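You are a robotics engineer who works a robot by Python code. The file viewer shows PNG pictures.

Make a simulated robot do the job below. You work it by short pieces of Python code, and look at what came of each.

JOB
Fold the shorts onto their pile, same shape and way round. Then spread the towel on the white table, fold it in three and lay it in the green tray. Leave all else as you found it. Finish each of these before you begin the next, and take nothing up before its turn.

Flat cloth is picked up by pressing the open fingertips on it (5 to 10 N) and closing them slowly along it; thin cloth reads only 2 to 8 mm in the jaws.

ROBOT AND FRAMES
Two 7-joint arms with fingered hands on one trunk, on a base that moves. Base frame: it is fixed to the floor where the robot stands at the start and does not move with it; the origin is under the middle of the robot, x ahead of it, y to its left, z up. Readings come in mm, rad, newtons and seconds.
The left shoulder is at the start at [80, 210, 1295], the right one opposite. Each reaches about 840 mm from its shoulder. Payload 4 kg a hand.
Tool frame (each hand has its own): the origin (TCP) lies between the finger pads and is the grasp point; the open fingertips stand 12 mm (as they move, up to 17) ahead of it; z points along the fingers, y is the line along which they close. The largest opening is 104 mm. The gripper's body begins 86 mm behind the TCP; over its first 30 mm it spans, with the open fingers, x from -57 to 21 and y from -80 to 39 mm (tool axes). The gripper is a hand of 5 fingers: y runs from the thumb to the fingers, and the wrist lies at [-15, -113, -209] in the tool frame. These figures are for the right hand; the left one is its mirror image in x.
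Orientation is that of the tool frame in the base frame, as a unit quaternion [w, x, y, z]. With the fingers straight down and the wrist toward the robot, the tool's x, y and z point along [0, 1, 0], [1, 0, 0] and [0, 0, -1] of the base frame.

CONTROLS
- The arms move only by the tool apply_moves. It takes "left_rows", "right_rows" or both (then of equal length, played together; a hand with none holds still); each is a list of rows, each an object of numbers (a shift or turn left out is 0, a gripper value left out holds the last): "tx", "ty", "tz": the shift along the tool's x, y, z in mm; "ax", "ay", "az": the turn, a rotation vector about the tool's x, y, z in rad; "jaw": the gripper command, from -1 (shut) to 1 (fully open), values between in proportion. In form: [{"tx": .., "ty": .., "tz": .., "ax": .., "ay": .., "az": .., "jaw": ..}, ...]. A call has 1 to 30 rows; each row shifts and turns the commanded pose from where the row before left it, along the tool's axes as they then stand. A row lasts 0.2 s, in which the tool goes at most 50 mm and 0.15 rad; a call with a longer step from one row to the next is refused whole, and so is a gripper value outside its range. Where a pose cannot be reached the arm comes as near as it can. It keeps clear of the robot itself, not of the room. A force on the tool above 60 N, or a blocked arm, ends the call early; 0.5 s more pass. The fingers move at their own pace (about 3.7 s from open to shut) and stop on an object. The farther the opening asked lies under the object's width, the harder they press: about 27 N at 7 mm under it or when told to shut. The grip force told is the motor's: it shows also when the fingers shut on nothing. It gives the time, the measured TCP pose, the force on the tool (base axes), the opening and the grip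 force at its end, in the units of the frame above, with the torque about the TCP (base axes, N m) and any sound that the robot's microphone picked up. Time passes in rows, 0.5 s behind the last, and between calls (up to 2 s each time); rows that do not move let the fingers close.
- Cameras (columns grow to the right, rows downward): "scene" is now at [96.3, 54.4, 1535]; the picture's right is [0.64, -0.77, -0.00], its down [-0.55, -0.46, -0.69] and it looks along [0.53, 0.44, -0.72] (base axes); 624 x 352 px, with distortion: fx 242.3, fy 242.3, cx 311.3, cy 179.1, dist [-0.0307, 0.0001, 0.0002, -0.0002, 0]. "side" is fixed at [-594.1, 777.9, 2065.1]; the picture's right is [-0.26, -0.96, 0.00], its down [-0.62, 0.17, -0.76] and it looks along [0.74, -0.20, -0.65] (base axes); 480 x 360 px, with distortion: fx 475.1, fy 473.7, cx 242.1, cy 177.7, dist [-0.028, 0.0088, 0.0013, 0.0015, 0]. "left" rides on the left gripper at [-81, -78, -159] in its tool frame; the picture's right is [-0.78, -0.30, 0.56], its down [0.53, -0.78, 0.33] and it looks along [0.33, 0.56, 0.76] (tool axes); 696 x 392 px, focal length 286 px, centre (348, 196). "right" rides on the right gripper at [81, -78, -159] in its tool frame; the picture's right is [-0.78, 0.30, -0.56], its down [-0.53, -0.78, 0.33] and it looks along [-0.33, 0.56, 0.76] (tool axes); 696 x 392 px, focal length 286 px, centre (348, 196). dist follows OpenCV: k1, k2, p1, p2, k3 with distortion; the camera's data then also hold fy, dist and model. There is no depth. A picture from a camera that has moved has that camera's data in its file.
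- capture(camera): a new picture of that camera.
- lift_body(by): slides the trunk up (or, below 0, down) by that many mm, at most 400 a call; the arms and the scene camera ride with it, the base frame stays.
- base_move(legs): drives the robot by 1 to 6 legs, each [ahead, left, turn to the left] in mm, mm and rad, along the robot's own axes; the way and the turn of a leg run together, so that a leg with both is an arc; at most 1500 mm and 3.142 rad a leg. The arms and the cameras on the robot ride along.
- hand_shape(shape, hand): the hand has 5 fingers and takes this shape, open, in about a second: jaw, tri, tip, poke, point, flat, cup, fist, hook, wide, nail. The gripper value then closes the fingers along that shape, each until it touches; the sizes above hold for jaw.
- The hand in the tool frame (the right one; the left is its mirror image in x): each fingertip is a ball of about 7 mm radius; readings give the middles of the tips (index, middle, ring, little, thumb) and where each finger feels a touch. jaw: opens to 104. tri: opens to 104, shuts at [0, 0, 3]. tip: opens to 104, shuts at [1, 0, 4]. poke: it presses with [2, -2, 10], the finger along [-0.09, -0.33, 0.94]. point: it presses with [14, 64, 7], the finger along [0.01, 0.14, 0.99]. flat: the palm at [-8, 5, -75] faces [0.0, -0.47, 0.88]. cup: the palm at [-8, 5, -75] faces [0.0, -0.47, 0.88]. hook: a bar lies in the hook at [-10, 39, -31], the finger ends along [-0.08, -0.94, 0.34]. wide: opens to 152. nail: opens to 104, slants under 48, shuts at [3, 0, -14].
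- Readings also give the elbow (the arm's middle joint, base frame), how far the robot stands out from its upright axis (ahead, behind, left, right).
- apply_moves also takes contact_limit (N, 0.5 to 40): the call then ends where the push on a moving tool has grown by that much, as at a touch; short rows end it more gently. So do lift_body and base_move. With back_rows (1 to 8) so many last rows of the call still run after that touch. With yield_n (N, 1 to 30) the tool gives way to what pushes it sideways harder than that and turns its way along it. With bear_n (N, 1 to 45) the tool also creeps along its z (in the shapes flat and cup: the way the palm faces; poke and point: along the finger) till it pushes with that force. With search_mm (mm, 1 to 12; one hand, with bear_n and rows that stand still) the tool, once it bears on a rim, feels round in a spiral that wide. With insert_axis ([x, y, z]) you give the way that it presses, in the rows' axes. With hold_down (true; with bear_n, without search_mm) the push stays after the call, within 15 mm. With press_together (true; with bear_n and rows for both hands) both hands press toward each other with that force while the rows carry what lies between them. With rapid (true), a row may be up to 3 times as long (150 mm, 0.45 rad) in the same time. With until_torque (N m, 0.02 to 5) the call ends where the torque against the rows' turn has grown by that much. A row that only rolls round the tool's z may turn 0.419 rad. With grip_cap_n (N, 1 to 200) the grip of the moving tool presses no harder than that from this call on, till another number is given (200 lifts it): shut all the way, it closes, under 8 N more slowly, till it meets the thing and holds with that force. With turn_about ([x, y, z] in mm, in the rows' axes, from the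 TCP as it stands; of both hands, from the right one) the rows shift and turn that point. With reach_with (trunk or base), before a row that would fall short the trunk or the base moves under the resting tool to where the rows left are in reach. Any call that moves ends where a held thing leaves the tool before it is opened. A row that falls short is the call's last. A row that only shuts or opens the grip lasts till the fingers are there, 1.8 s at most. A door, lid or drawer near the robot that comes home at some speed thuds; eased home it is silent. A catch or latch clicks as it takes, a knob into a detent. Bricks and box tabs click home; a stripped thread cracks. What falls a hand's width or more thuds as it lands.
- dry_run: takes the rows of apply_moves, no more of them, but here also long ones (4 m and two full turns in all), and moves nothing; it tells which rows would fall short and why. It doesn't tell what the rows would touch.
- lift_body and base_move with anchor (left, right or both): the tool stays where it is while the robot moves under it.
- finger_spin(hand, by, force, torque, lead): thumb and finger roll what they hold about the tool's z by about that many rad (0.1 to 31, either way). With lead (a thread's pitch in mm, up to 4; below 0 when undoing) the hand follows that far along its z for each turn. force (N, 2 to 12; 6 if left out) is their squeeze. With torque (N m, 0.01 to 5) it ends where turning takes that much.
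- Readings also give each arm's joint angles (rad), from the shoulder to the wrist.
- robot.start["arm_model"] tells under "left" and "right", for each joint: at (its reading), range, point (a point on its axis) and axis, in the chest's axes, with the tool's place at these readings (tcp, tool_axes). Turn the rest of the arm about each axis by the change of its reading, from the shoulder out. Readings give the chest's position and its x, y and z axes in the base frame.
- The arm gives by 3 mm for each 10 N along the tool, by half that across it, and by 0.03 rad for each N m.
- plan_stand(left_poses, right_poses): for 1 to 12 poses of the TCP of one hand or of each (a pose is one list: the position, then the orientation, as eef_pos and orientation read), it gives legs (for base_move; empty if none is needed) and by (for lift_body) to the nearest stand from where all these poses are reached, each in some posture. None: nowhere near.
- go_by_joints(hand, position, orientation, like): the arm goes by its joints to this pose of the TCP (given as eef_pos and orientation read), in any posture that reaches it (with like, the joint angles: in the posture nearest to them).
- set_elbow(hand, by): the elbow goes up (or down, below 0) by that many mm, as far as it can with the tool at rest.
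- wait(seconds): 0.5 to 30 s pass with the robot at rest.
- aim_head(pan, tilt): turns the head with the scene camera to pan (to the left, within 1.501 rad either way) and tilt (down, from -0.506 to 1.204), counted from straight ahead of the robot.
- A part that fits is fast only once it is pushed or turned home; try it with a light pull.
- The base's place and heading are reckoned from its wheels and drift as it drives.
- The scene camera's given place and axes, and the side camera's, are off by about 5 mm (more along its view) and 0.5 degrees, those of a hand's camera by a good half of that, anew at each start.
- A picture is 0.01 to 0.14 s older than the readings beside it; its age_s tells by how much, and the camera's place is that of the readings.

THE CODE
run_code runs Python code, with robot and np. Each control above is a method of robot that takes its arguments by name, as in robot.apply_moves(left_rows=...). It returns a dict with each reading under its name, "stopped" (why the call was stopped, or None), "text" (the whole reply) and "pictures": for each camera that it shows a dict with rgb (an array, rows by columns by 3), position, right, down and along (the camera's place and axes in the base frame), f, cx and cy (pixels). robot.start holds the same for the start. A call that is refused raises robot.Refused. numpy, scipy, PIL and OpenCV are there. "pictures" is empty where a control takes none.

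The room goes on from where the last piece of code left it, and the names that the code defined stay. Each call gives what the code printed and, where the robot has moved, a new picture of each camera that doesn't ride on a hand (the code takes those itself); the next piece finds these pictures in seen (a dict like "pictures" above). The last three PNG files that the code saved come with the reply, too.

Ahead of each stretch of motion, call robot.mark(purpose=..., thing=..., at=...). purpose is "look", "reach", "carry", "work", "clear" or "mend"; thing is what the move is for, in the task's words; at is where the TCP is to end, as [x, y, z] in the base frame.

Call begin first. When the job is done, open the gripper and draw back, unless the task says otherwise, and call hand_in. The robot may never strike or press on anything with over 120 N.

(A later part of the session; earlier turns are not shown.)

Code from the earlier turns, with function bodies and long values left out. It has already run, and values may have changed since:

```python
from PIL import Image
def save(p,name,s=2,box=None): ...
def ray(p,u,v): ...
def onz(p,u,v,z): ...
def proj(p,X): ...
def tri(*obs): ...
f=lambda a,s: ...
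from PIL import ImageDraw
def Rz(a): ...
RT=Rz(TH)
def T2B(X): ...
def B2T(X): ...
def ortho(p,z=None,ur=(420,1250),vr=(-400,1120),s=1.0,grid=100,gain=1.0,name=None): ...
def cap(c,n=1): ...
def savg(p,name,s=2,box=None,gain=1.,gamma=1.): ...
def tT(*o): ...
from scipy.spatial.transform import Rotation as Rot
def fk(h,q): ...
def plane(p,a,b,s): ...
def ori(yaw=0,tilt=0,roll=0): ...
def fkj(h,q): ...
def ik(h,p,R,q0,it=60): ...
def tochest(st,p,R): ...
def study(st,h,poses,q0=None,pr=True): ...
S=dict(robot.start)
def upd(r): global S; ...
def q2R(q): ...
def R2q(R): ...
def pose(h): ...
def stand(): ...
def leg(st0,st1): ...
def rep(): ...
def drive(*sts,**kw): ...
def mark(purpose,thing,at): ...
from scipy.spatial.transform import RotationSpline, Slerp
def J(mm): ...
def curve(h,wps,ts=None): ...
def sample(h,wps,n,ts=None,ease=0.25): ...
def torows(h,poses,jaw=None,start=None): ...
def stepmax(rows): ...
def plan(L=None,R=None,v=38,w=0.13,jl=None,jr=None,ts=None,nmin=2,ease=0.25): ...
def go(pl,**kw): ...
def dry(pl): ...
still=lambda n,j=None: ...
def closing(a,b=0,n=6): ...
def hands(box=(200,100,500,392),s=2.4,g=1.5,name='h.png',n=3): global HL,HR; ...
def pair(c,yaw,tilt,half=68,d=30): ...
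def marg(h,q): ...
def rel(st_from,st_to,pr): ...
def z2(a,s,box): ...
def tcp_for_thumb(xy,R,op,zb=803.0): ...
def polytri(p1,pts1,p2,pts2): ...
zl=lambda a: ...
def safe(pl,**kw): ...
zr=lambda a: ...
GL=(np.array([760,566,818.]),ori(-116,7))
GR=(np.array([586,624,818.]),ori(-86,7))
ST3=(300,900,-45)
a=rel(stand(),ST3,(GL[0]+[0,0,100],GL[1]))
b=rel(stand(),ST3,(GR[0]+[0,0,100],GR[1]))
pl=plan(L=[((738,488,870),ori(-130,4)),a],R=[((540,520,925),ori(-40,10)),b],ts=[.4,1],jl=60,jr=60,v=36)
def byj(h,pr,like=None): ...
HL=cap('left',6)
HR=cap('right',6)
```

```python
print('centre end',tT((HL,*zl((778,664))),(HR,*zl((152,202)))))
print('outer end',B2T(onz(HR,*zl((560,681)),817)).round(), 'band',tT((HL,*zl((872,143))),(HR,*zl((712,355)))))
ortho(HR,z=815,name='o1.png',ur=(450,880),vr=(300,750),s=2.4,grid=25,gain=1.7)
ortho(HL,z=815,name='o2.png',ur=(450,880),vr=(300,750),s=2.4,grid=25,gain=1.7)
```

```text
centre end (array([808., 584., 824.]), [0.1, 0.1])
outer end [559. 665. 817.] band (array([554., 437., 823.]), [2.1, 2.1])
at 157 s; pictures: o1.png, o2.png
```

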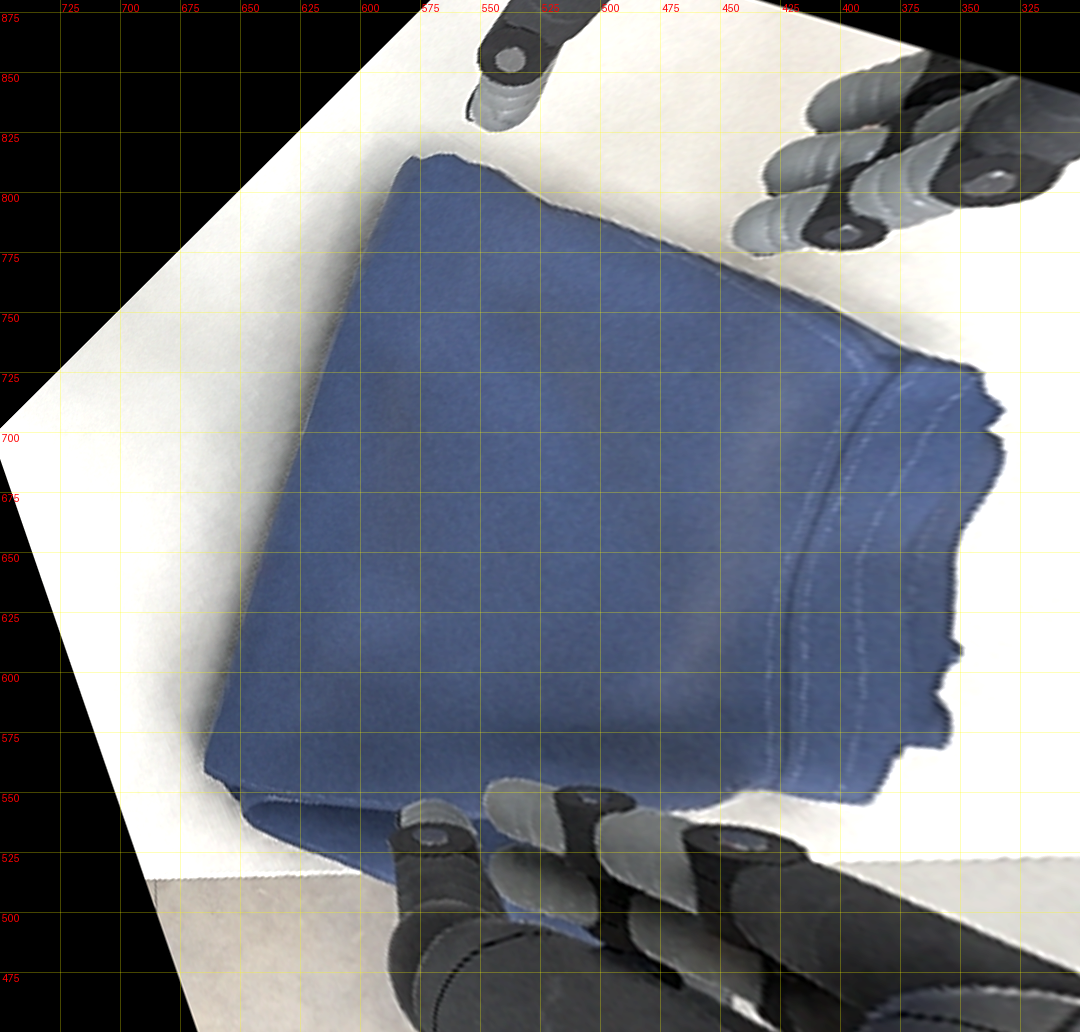

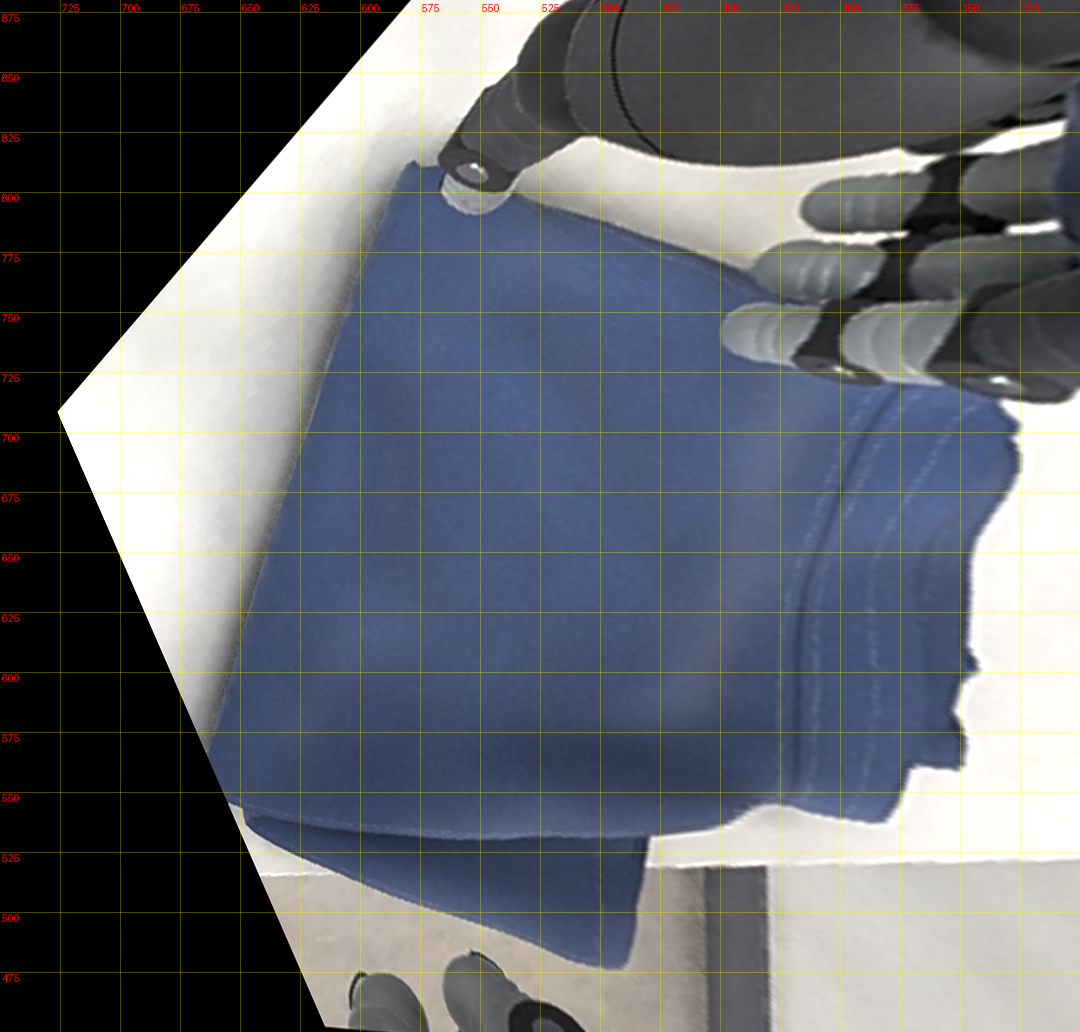

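```python
rep()
import inspect
```

```text
t 156.9 stopped None stand [ 305.   902.2  -44.5 1296.4]
left [762.  571.  914.1] z [-0.05 -0.11 -0.99] y [-0.43 -0.89  0.12] F [0.1 0.5 0. ] open 59.0 grip 0.0 elb [ 705.  958. 1073.] q [ 0.51  0.77 -0.94  1.13  1.24 -1.2  -1.04]
right [587.5 626.6 933.1] z [ 0.01 -0.12 -0.99] y [ 0.07 -0.99  0.12] F [-0.2  1.2 -0.7] open 2.9 grip 0.1 elb [ 294.  690. 1007.] q [-0.76  0.34 -0.27  1.59 -0.73 -1.94  1.45]
at 157 s; pictures: none, as the robot has not moved
```

```python
hands(box=(100,40,600,392),s=1.8)
SC=cap('scene',3); SD=cap('side',3)
savg(SC,'sc.png',2.2,None,1.2)
savg(SD,'sd.png',2.6,None,1.2)
print(GL,GR)
```

```text
(array([760., 566., 818.]), array([[ 0.89879405, -0.43510359, -0.053424  ],
       [-0.43837115, -0.89209457, -0.10953544],
       [ 0.        ,  0.12186934, -0.99254615]])) (array([586., 624., 818.]), array([[ 0.99756405,  0.06923652,  0.00850118],
       [ 0.06975647, -0.99012836, -0.12157248],
       [ 0.        ,  0.12186934, -0.99254615]]))
at 157 s; pictures: h.png, sc.png, sd.png
```

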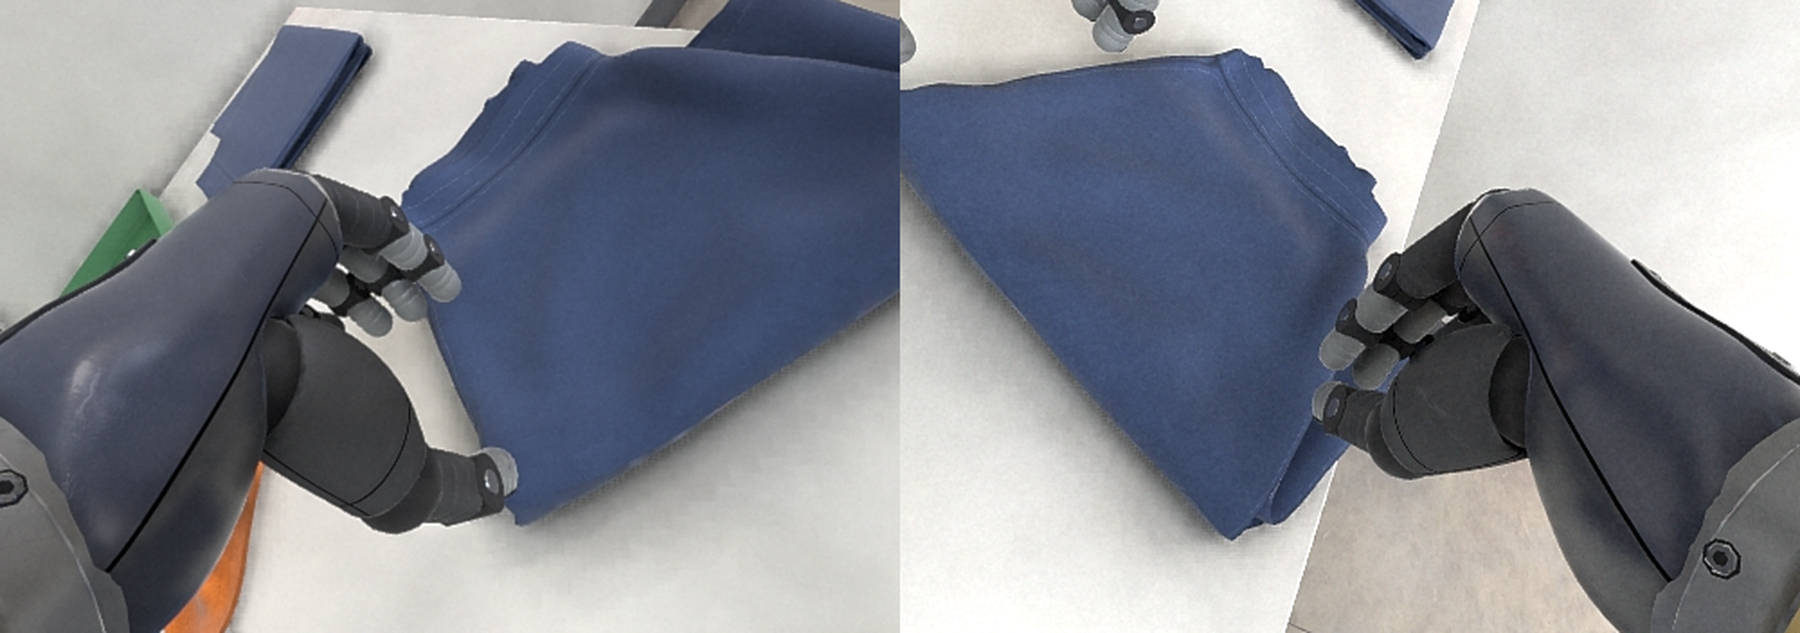

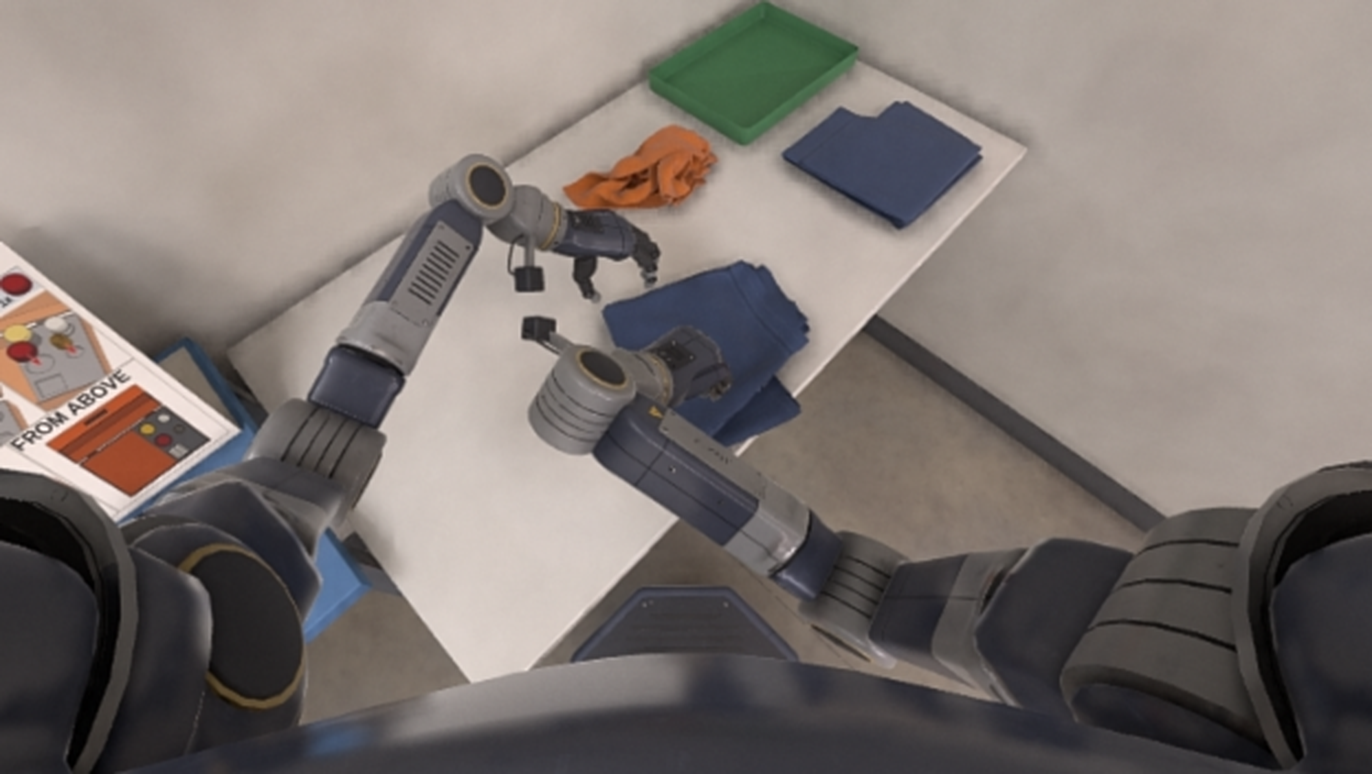

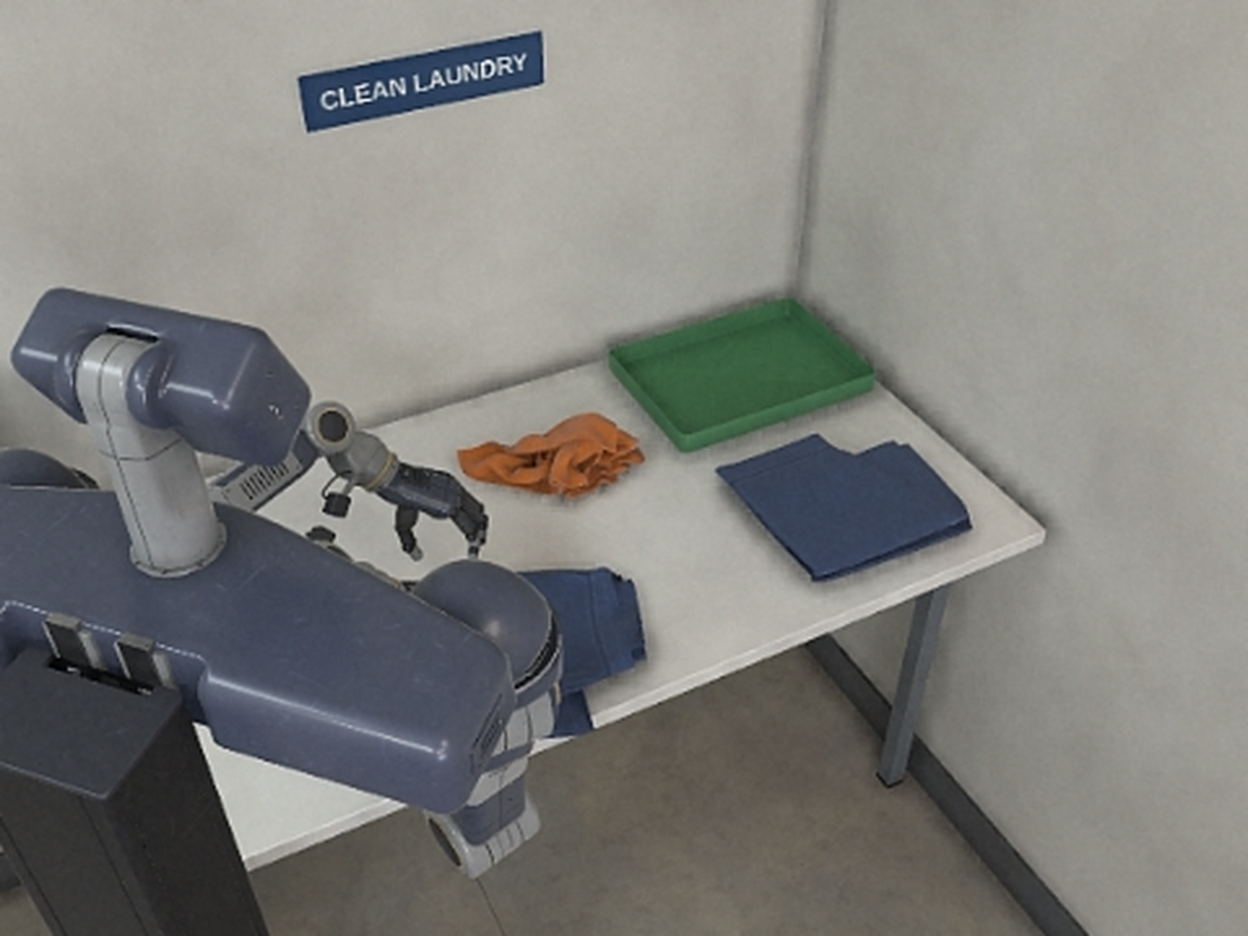

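```python
def draw_tips(I,ur,vr,s,p,R,op,h,col=(255,0,0)):
    D=ImageDraw.Draw(I)
    sx=1 if h=='right' else -1
    tips=[(6,op/2+7,3),(-11,op/2+7,4),(-28,op/2+8,0),(0,-op/2-8,2)]
    for t in tips:
        q=np.array(p)+R@np.array([sx*t[0],t[1],t[2]])
        x=(vr[1]-q[1])*s;y=(ur[1]-q[0])*s
        D.ellipse([x-7*s,y-7*s,x+7*s,y+7*s],outline=col)
ur=(450,880);vr=(300,760);s=1.8
A=ortho(HL,815,ur,vr,s,50,1.6);B=ortho(HR,815,ur,vr,s,50,1.6)
for I in (A,B):
    draw_tips(I,ur,vr,s,*GL,60,'left');draw_tips(I,ur,vr,s,*GR,60,'right')
Image.fromarray(np.hstack([np.array(A),np.array(B)])).save('o.png')
```

```text
at 157 s; pictures: o.png
```

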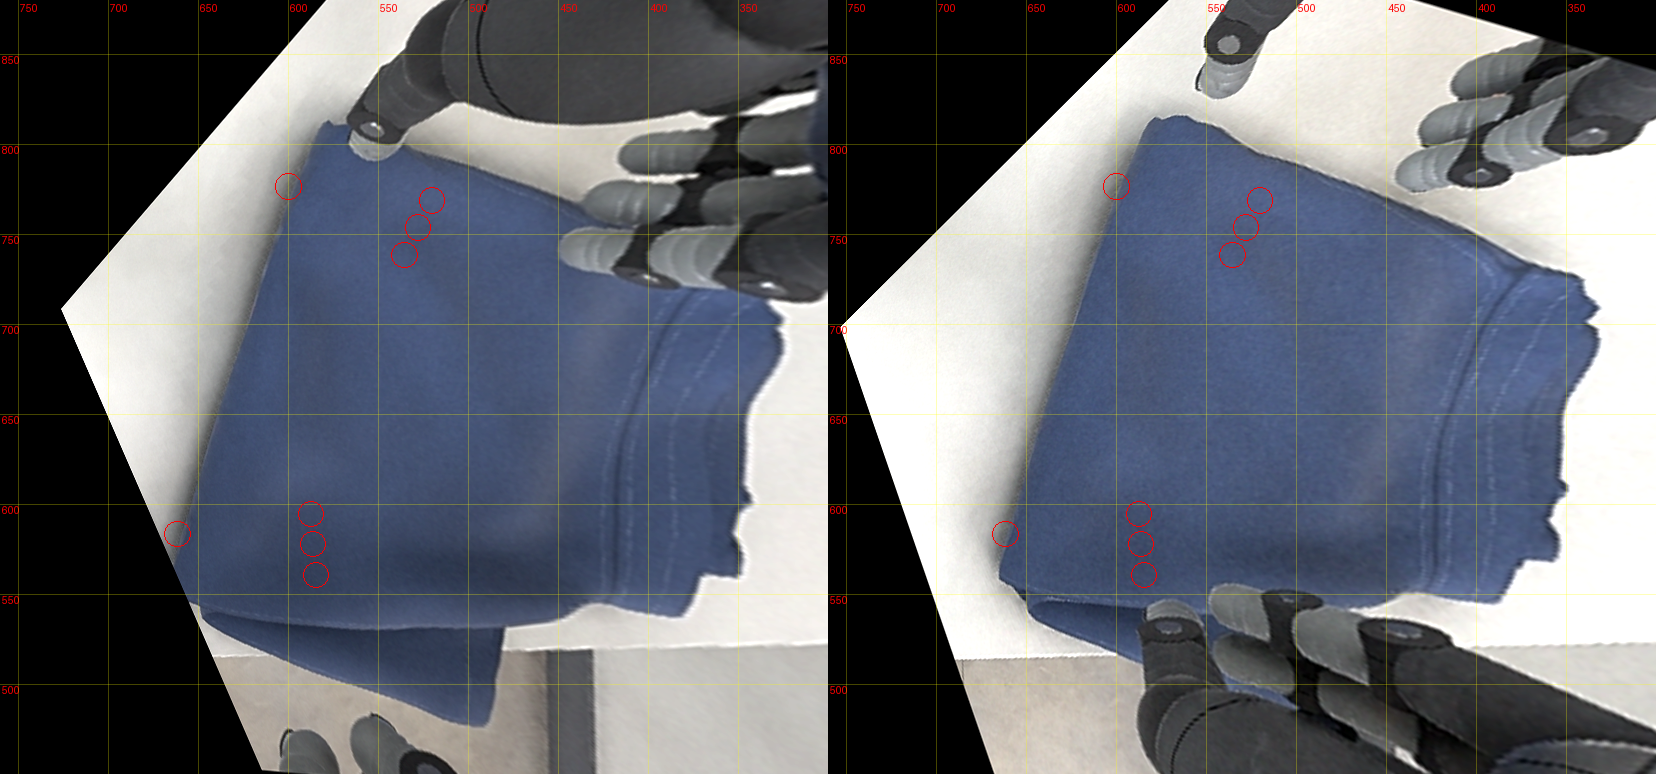

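```python
GL=(np.array([762.5,571.5,822.]),ori(-116,8)); GR=(np.array([587.,630.,822.]),ori(-86,7))
mark('reach','shorts',GR[0])
pl=plan(L=[GL],R=[GR],v=16,jl=lambda n:[60]*n,jr=lambda n:[64]*n,nmin=11)
print(len(pl['left_rows']))
r=safe(pl); rep()
hands(box=(100,40,600,392),s=1.8)
```

```text
11
t 159.5 stopped None stand [ 305.   902.   -44.6 1296.4]
left [762.  570.9 822.5] z [-0.06 -0.12 -0.99] y [-0.44 -0.89  0.14] F [-3.6  1.4  1.6] open 59.0 grip 0.0 elb [ 683.  947. 1058.] q [ 0.42  0.69 -0.88  0.86  1.3  -1.05 -1.32]
right [587.  629.9 822.6] z [ 0.01 -0.12 -0.99] y [ 0.07 -0.99  0.12] F [-0.2  0.4 -0.2] open 65.8 grip 0.1 elb [ 269.  692. 1001.] q [-0.77  0.26 -0.27  1.31 -0.69 -1.68  1.71]
at 160 s; pictures: scene, side, h.png
```

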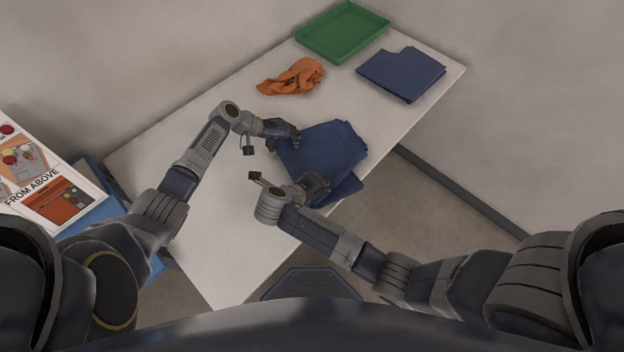

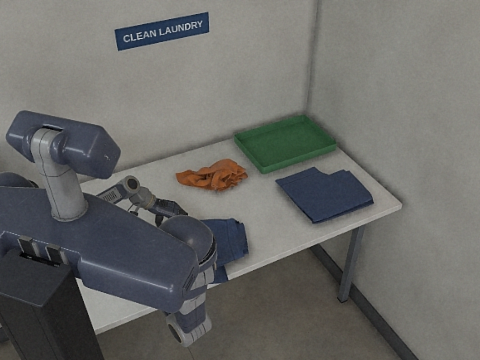

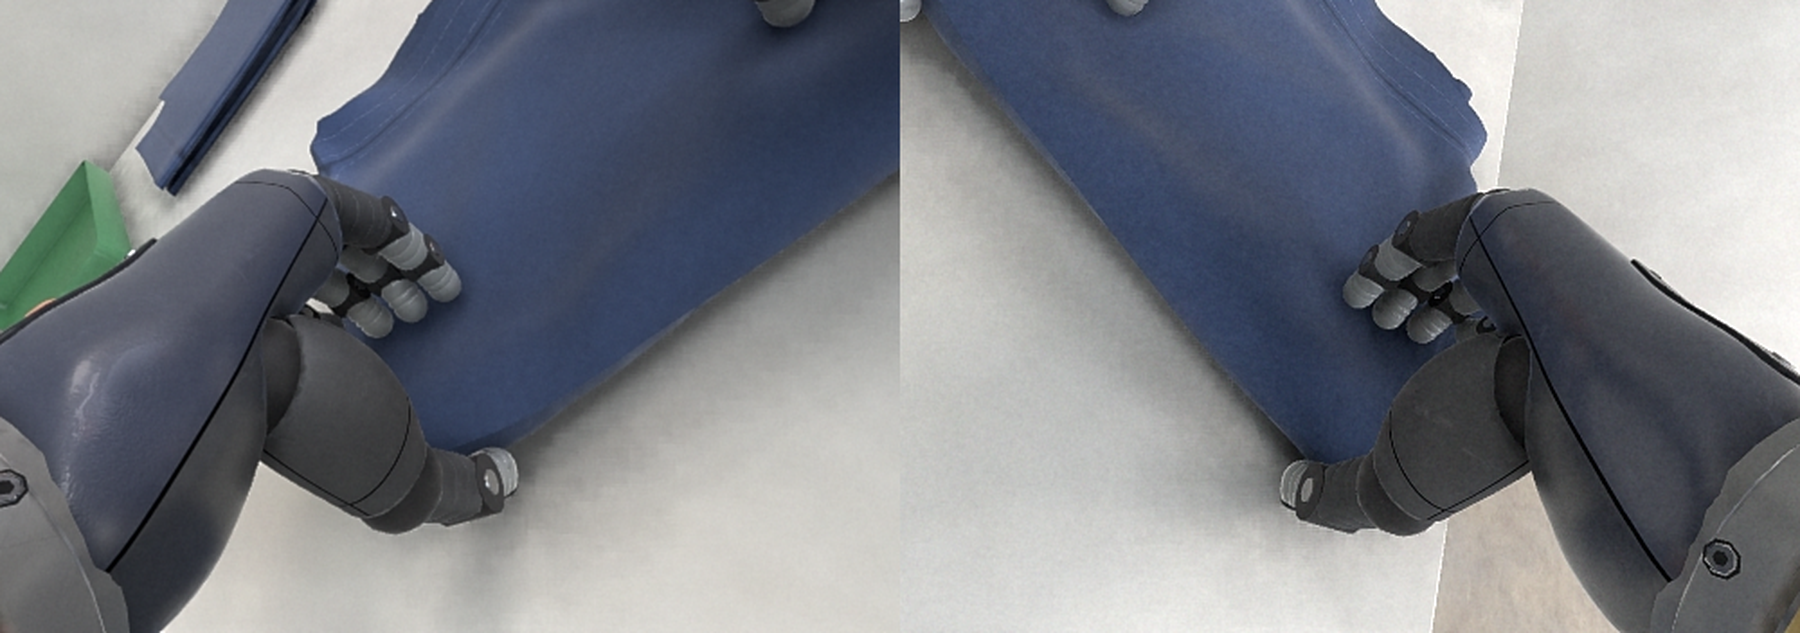

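```python
r=upd(robot.apply_moves(left_rows=still(4)+closing(60,0,5),right_rows=still(4)+closing(64,0,5),bear_n=7)); rep()
print(r['text'][-900:])
hands(box=(100,40,600,392),s=1.8)
```

```text
t 164.5 stopped None stand [ 305.1  902.   -44.5 1296.6]
left [760.1 568.4 815.7] z [-0.07 -0.13 -0.99] y [-0.44 -0.89  0.15] F [-3.6 -0.4  7.6] open 15.7 grip 27.0 elb [ 682.  943. 1058.] q [ 0.4   0.7  -0.87  0.82  1.32 -1.04 -1.36]
right [588.5 627.3 816.6] z [ 0.02 -0.13 -0.99] y [ 0.08 -0.99  0.13] F [ 1.8 -3.4  8.6] open 16.5 grip 27.1 elb [ 269.  691. 1002.] q [-0.77  0.26 -0.27  1.28 -0.7  -1.66  1.72]
058.0]
right_eef_pos: [441.3, 738.3, 816.6]
right_orientation: [0.063, 0.987, 0.145, 0.013]
right_force: [2.5, -2.9, 8.6]
right_mean force: [0.58, -0.77, 6.2]
right_torque: [-0.25, 0.12, 0.16]
right_opening: 16.5
right_gripper_force: 27.1
right_shape: jaw
right_fingertips: [[6.2, 15.5, 3.2], [-11.0, 16.0, 2.5], [-28.1, 15.9, 1.1], [-43.6, 13.5, -11.7], [2.0, -2.4, -1.3]]
right_joint angles: [-0.768, 0.257, -0.267, 1.285, -0.7, -1.655, 1.723]
right_elbow: [116.0, 733.0, 1002.0]
left joints allow a turn about the tool's z of: [0.698, -1.92]
right joints allow a turn about the tool's z of: [1.571, -4.712]
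trunk travel left (down, up): [-672.0, 168.0]
robot x, y, heading: [105.9, 946.3, -0.562]
stands out: [620.0, 270.0, 360.0, 300.0]
chest position: [104.6, 946.5, 1296.6]
chest axes: [[0.8448, -0.5351, -0.0009], [0.5351, 0.8448, -0.0002], [0.0009, -0.0003, 1.0]]
head pan, tilt: [0.0, 1.101]
at 165 s; pictures: scene, side, h.png
```

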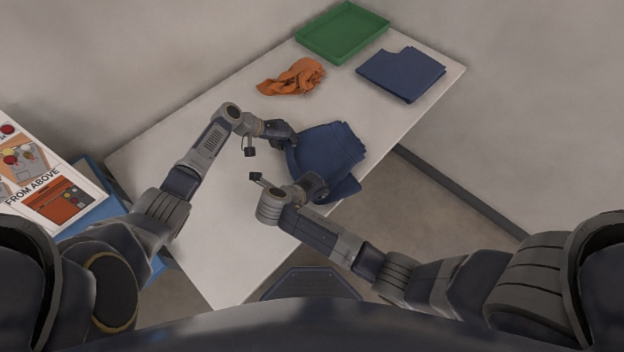

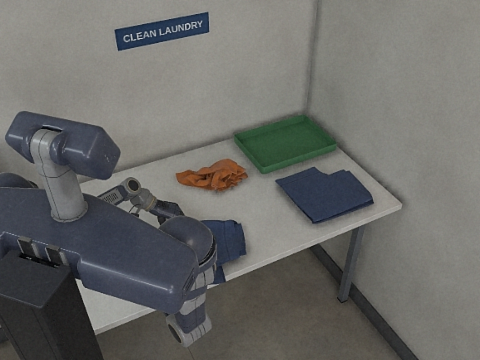

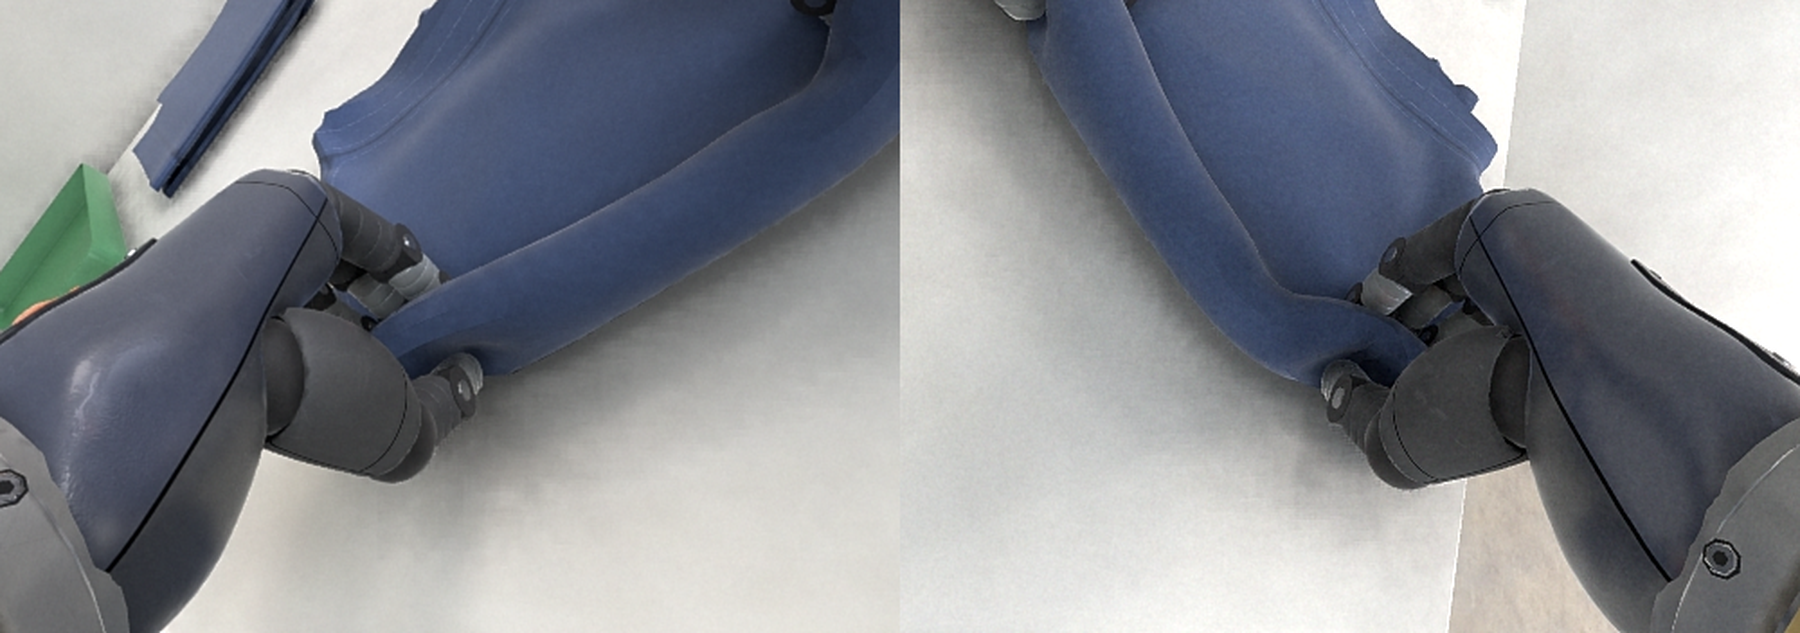

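```python
pL,RL=pose('left');pR,RR=pose('right')
C0=(pL+pR)/2; Y0=np.degrees(np.arctan2(*(pL-pR)[[1,0]]))-90; print(C0,Y0)
M0=Rz(np.radians(Y0))
offL=M0.T@(pL-C0); offR=M0.T@(pR-C0); offL[2]=0; offR[2]=0
RL0=M0.T@RL; RR0=M0.T@RR
def held(c,yaw,tilt=0,spread=0):
    M=Rz(np.radians(yaw))@Rot.from_euler('y',-tilt,degrees=True).as_matrix(); c=np.array(c,float)
    return (c+M@(offL+[0,spread,0]),M@RL0),(c+M@(offR-[0,spread,0]),M@RR0)
mark('carry','shorts',(575,-140,850))
a=held(C0+[-2,-8,120],Y0+3)
pl=plan(L=[a[0]],R=[a[1]],v=18)
r=safe(pl); rep()
hands(box=(60,0,640,392),s=1.55)
```

```text
[674.29438566 597.87877029 816.15      ] -108.94345184623404
t 166.6 stopped None stand [ 305.   902.   -44.6 1296.2]
left [759.5 565.8 931.1] z [-0.06 -0.13 -0.99] y [-0.39 -0.91  0.14] F [-1.8 -1.4 -4.8] open 9.4 grip 27.3 elb [ 700.  959. 1069.] q [ 0.51  0.76 -0.9   1.19  1.2  -1.21 -0.96]
right [584.4 615.1 930.7] z [ 0.02 -0.12 -0.99] y [ 0.12 -0.99  0.12] F [-0.3 -0.3 -1.6] open 8.8 grip 26.6 elb [ 283.  688. 1004.] q [-0.72  0.3  -0.26  1.63 -0.73 -1.89  1.4 ]
at 167 s; pictures: scene, side, h.png
```

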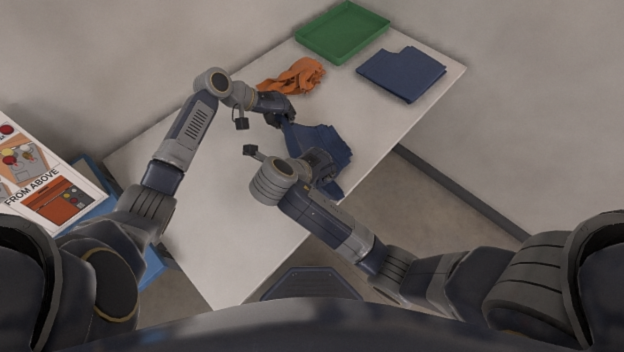

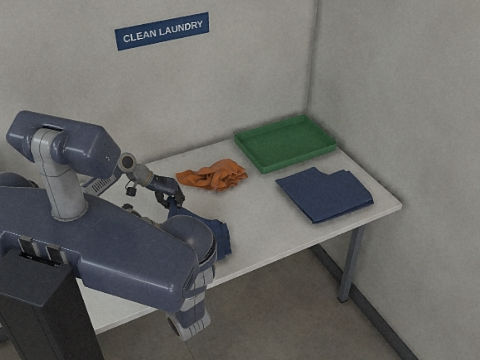

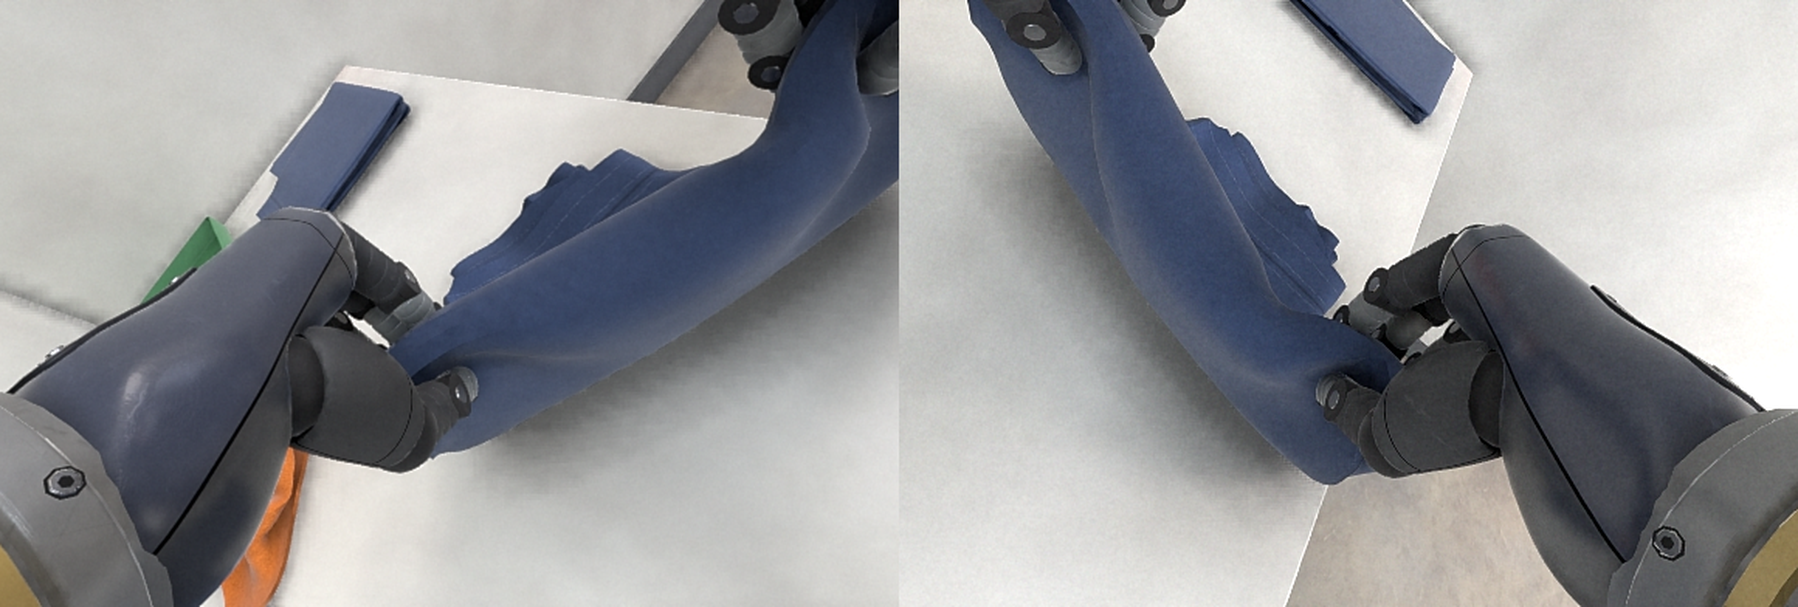

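```python
ST1=(140,70,-7)
cur=stand()
for tilt in (8,20):
  for cz in (1296,1400):
    path=[held((740,-50,1135),0,tilt),held((700,-50,1000),0,tilt),held((620,-50,900),0,tilt),held((575,-50,850),0,tilt)]
    print('tilt',tilt,'chest',cz)
    for k,h in enumerate(('left','right')):
        study((*ST1,cz),h,[p[k] for p in path],np.array(S[h+'_joint angles']),True)
```

```text
tilt 8 chest 1296
l [ 740.   41. 1135.] err 0.0 [ 0.15  0.97 -0.81  1.62  0.11 -1.56  0.71] elb [ 482.  289. 1115.]
l [ 700.   41. 1000.] err 0.0 [ 0.27  0.58 -1.01  1.67 -0.16 -1.32  0.81] elb [ 395.  307. 1040.]
l [620.  41. 900.] err 0.0 [ 0.48  0.12 -1.19  1.7  -0.55 -1.06  0.83] elb [264. 296. 998.]
l [575.  41. 850.] err 0.0 [ 0.59 -0.23 -1.1   1.65 -0.81 -0.78  0.76] elb [ 166.  249. 1006.]
r [ 740. -141. 1135.] err 0.0 [ 0.06  0.84 -0.04  1.52  0.42 -1.53 -0.4 ] elb [ 398. -187. 1081.]
r [ 700. -141. 1000.] err 0.0 [ 0.08  0.44 -0.04  1.61  0.45 -1.25 -0.54] elb [ 300. -172. 1016.]
r [ 620. -141.  900.] err 0.0 [ 0.12  0.06 -0.03  1.71  0.53 -1.02 -0.75] elb [ 190. -149.  995.]
r [ 575. -141.  850.] err 0.0 [ 0.14 -0.12 -0.01  1.7   0.63 -0.89 -0.92] elb [ 138. -134. 1001.]
tilt 8 chest 1400
l [ 740.   41. 1135.] err 0.0 [ 0.15  0.68 -0.81  1.57 -0.1  -1.32  0.7 ] elb [ 421.  288. 1159.]
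l [ 700.   41. 1000.] err 0.0 [ 0.23  0.36 -0.92  1.46 -0.37 -1.    0.85] elb [ 337.  294. 1116.]
l [620.  41. 900.] err 0.0 [ 0.31  0.05 -0.98  1.37 -0.76 -0.76  1.05] elb [ 242.  285. 1100.]
l [575.  41. 850.] err 0.0 [ 0.34 -0.09 -0.97  1.27 -1.04 -0.65  1.27] elb [ 203.  276. 1102.]
r [ 740. -141. 1135.] err 0.0 [ 0.09  0.61 -0.08  1.48  0.45 -1.27 -0.5 ] elb [ 344. -183. 1143.]
r [ 700. -141. 1000.] err 0.0 [ 0.11  0.31 -0.08  1.41  0.52 -0.95 -0.71] elb [ 263. -167. 1108.]
r [ 620. -141.  900.] err 0.0 [ 0.16  0.03 -0.06  1.39  0.7  -0.74 -1.01] elb [ 180. -147. 1100.]
r [ 575. -141.  850.] err 0.0 [ 0.18 -0.09 -0.04  1.33  0.88 -0.64 -1.26] elb [ 148. -136. 1103.]
tilt 20 chest 1296
l [ 740.   41. 1135.] err 0.0 [ 0.12  0.77 -0.78  1.73 -0.19 -1.41  0.68] elb [ 443.  281. 1072.]
l [ 700.   41. 1000.] err 0.0 [ 0.24  0.37 -0.94  1.71 -0.51 -1.1   0.81] elb [ 337.  295. 1012.]
l [620.  41. 900.] err 0.0 [ 0.38 -0.09 -1.    1.66 -0.96 -0.78  0.96] elb [201. 274. 999.]
l [575.  41. 850.] err 0.0 [ 0.4  -0.31 -0.92  1.58 -1.3  -0.59  1.18] elb [ 141.  255. 1014.]
r [ 740. -141. 1135.] err 0.0 [ 0.1   0.68 -0.08  1.67  0.47 -1.31 -0.47] elb [ 361. -189. 1051.]
r [ 700. -141. 1000.] err 0.0 [ 0.13  0.29 -0.08  1.69  0.55 -1.   -0.69] elb [ 256. -167. 1003.]
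r [ 620. -141.  900.] err 0.0 [ 0.18 -0.07 -0.05  1.72  0.76 -0.77 -1.03] elb [ 151. -137.  998.]
r [ 575. -141.  850.] err 0.0 [ 0.19 -0.23 -0.01  1.67  0.97 -0.68 -1.31] elb [ 108. -122. 1008.]
tilt 20 chest 1400
l [ 740.   41. 1135.] err 0.0 [ 0.11  0.49 -0.75  1.63 -0.4  -1.11  0.72] elb [ 372.  280. 1129.]
l [ 700.   41. 1000.] err 0.0 [ 0.16  0.2  -0.81  1.45 -0.76 -0.79  1.01] elb [ 290.  285. 1104.]
l [620.  41. 900.] err 0.0 [ 0.18 -0.04 -0.84  1.29 -1.28 -0.65  1.46] elb [ 217.  281. 1101.]
l [575.  41. 850.] err 0.0 [ 0.16 -0.11 -0.86  1.15 -1.56 -0.68  1.77] elb [ 198.  282. 1103.]
r [ 740. -141. 1135.] err 0.0 [ 0.13  0.46 -0.12  1.58  0.52 -1.03 -0.61] elb [ 303. -180. 1122.]
r [ 700. -141. 1000.] err 0.0 [ 0.17  0.19 -0.13  1.44  0.72 -0.71 -0.95] elb [ 226. -162. 1102.]
r [ 620. -141.  900.] err 0.0 [ 0.23 -0.06 -0.1   1.36  1.12 -0.57 -1.48] elb [ 155. -137. 1102.]
r [ 575. -141.  850.] err 0.0 [ 0.25 -0.15 -0.06  1.25  1.4  -0.56 -1.85] elb [ 131. -126. 1106.]
at 167 s; pictures: none, as the robot has not moved
```

```python
cur=stand()
w1=held((672,560,1050),-100,3)
e=held((750,-50,1135),0,10)
eL=rel(cur,ST1,e[0]); eR=rel(cur,ST1,e[1])
cE=(eL[0]+eR[0])/2; yE=cur[2]-ST1[2]; print(cE,yE)
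# sampled path with the rigid pair
ts=np.linspace(0,1,9)[1:]
c0=(pose('left')[0]+pose('right')[0])/2
from scipy.interpolate import PchipInterpolator as PC
K=PC([0,.35,.65,1],np.array([[*c0,-106,0],[672,565,1050,-102,3],[690,510,1125,-75,7],[*cE,yE,10]]))
wp=[held(K(t)[:3],K(t)[3],K(t)[4]) for t in ts]
pl=plan(L=[w[0] for w in wp],R=[w[1] for w in wp],v=26,w=0.11,ts=None)
print(len(pl['left_rows']))
r=safe(pl); rep()
hands(box=(60,0,640,392),s=1.55)
```

```text
[ 714.92046697  434.67025301 1135.        ] -37.61481964537843
Traceback (most recent call last):
  File "code71", line 12, in <module>
    pl=plan(L=[w[0] for w in wp],R=[w[1] for w in wp],v=26,w=0.11,ts=None)
  File "code11", line 34, in plan
    rows=torows(h,sample(h,wps,n,ts,ease),jj); a,b=stepmax(rows); ok&=a<=v and b<=w; out[h+'_rows']=rows
                  ~~~~~~^^^^^^^^^^^^^^^^^
  File "code11", line 16, in sample
    return list(zip(c(s),sl(s).as_matrix()))
                         ~~^^^
ValueError: Interpolation times must be within the range [0.0, 0.9999999999999999], both inclusive.
at 167 s; pictures: none, as the robot has not moved
```

```python
def curve(fn,v=26,w=0.11,hs=('left','right'),j=None,nmin=2,ease=0.25):
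    "fn(t)->poses for the hands; smooth timing"
    for n in range(nmin,200):
        x=np.linspace(0,1,n+1)[1:]; s=(1-ease)*x+ease*(3*x**2-2*x**3); s=np.clip(s,0,1)
        P=[fn(t) for t in s]; out={}; ok=True
        for k,h in enumerate(hs):
            jj=None if j is None or j[k] is None else (j[k](n) if callable(j[k]) else j[k])
            rows=torows(h,[p[k] for p in P],jj); a,b=stepmax(rows); ok&=a<=v and b<=w; out[h+'_rows']=rows
        if ok: return out
pl=curve(lambda t:held(K(t)[:3],K(t)[3],K(t)[4]),v=30,w=0.12)
print(len(pl['left_rows']),pl['left_rows'][0],pl['right_rows'][0])
r=safe(pl); rep()
hands(box=(60,0,640,392),s=1.55)
```

```text
19 {'tx': 0.16474635043900343, 'ty': 3.386455316951346, 'tz': -15.391533856871222, 'ax': -0.01298280784031532, 'ay': 0.0007929852541920414, 'az': 0.006065687710587203} {'tx': 0.23950551770869408, 'ty': 2.629940829108359, 'tz': -15.9121986634578, 'ax': -0.01470762464511353, 'ay': 0.004596604682507212, 'az': -0.012181433561147577}
t 172.5 stopped None stand [ 305.   902.   -44.6 1295.5]
left [ 769.1  506.3 1135.6] z [ 0.24 -0.21 -0.95] y [ 0.66 -0.68  0.32] F [-0.7 -0.1 -2.4] open 9.4 grip 26.5 elb [ 721.  875. 1122.] q [ 0.2   1.   -0.9   1.63  0.12 -1.52  0.77]
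right [ 660.4  363.2 1135.6] z [ 0.26 -0.13 -0.96] y [ 0.93 -0.22  0.28] F [ 0.7  0.1 -1.4] open 7.8 grip 26.8 elb [ 396.  584. 1086.] q [-0.2   0.86  0.33  1.52  0.23 -1.54 -0.6 ]
at 173 s; pictures: scene, side, h.png
```

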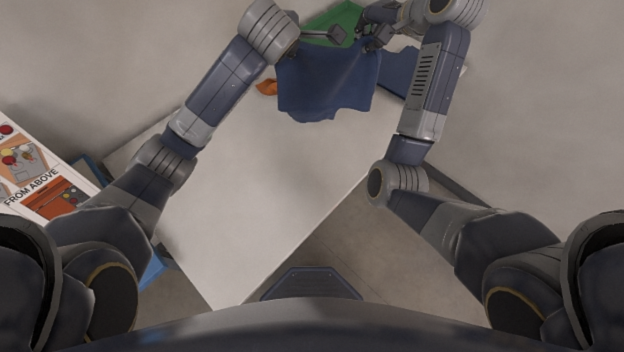

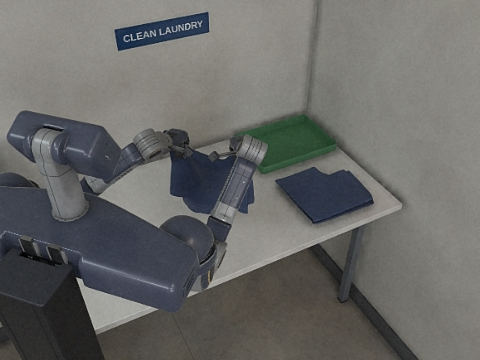

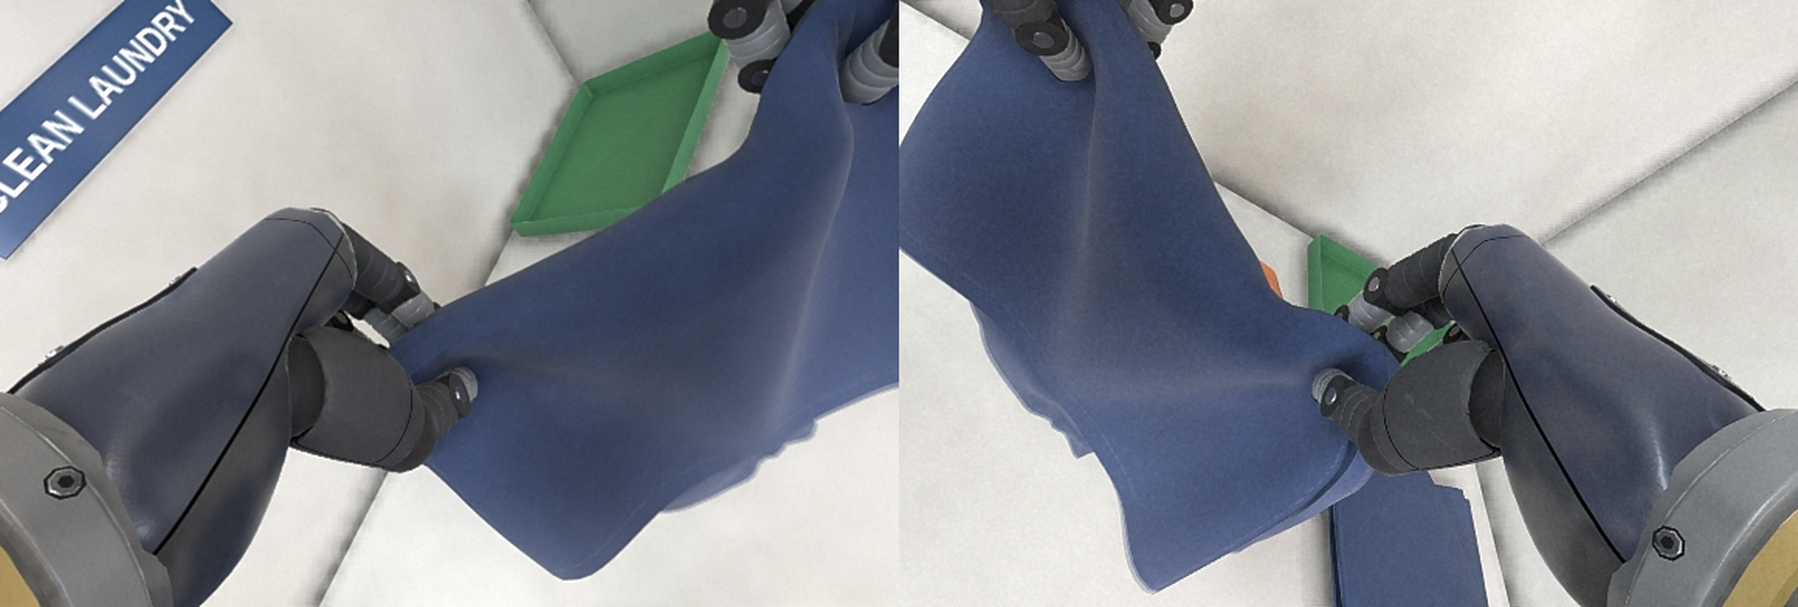

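```python
pcurve=curve
def curve(h,wps,ts=None):
    p,R=pose(h); P=np.array([p]+[np.array(w[0],float) for w in wps]); Rs=Rot.from_matrix([R]+[w[1] for w in wps])
    if ts is None:
        d=np.linalg.norm(np.diff(P,axis=0),axis=1)+250*(Rs[:-1].inv()*Rs[1:]).magnitude()+1e-3
        t=np.r_[0,np.cumsum(d)/d.sum()]
    else: t=np.r_[0,ts] if len(ts)==len(wps) else np.array(ts,float)
    t[-1]=1.0
    return PC(t,P),Slerp(t,Rs)
r=drive(ST1); rep()
hands(box=(0,0,696,392),s=1.3)
SC=cap('scene',3); SD=cap('side',3)
savg(SC,'sc.png',3,(160,0,500,260),1.4)
savg(SD,'sd.png',5,(200,60,440,260),1.4)
```

```text
t 179.8 stopped None stand [ 137.2   57.5   -6.5 1295.5]
left [ 748.4   32.2 1134.9] z [ 0.32 -0.02 -0.95] y [ 0.94 -0.12  0.32] F [-2.3 -0.9 -2.3] open 9.4 grip 26.8 elb [ 482.  292. 1123.] q [ 0.19  1.   -0.9   1.62  0.12 -1.52  0.76]
right [ 750.8 -146.9 1134.9] z [ 0.28  0.06 -0.96] y [0.87 0.4  0.28] F [ 0.2 -0.  -2.1] open 2.0 grip 27.0 elb [ 406. -136. 1087.] q [-0.2   0.86  0.33  1.52  0.23 -1.55 -0.6 ]
at 180 s; pictures: scene, side, h.png, sc.png, sd.png
```

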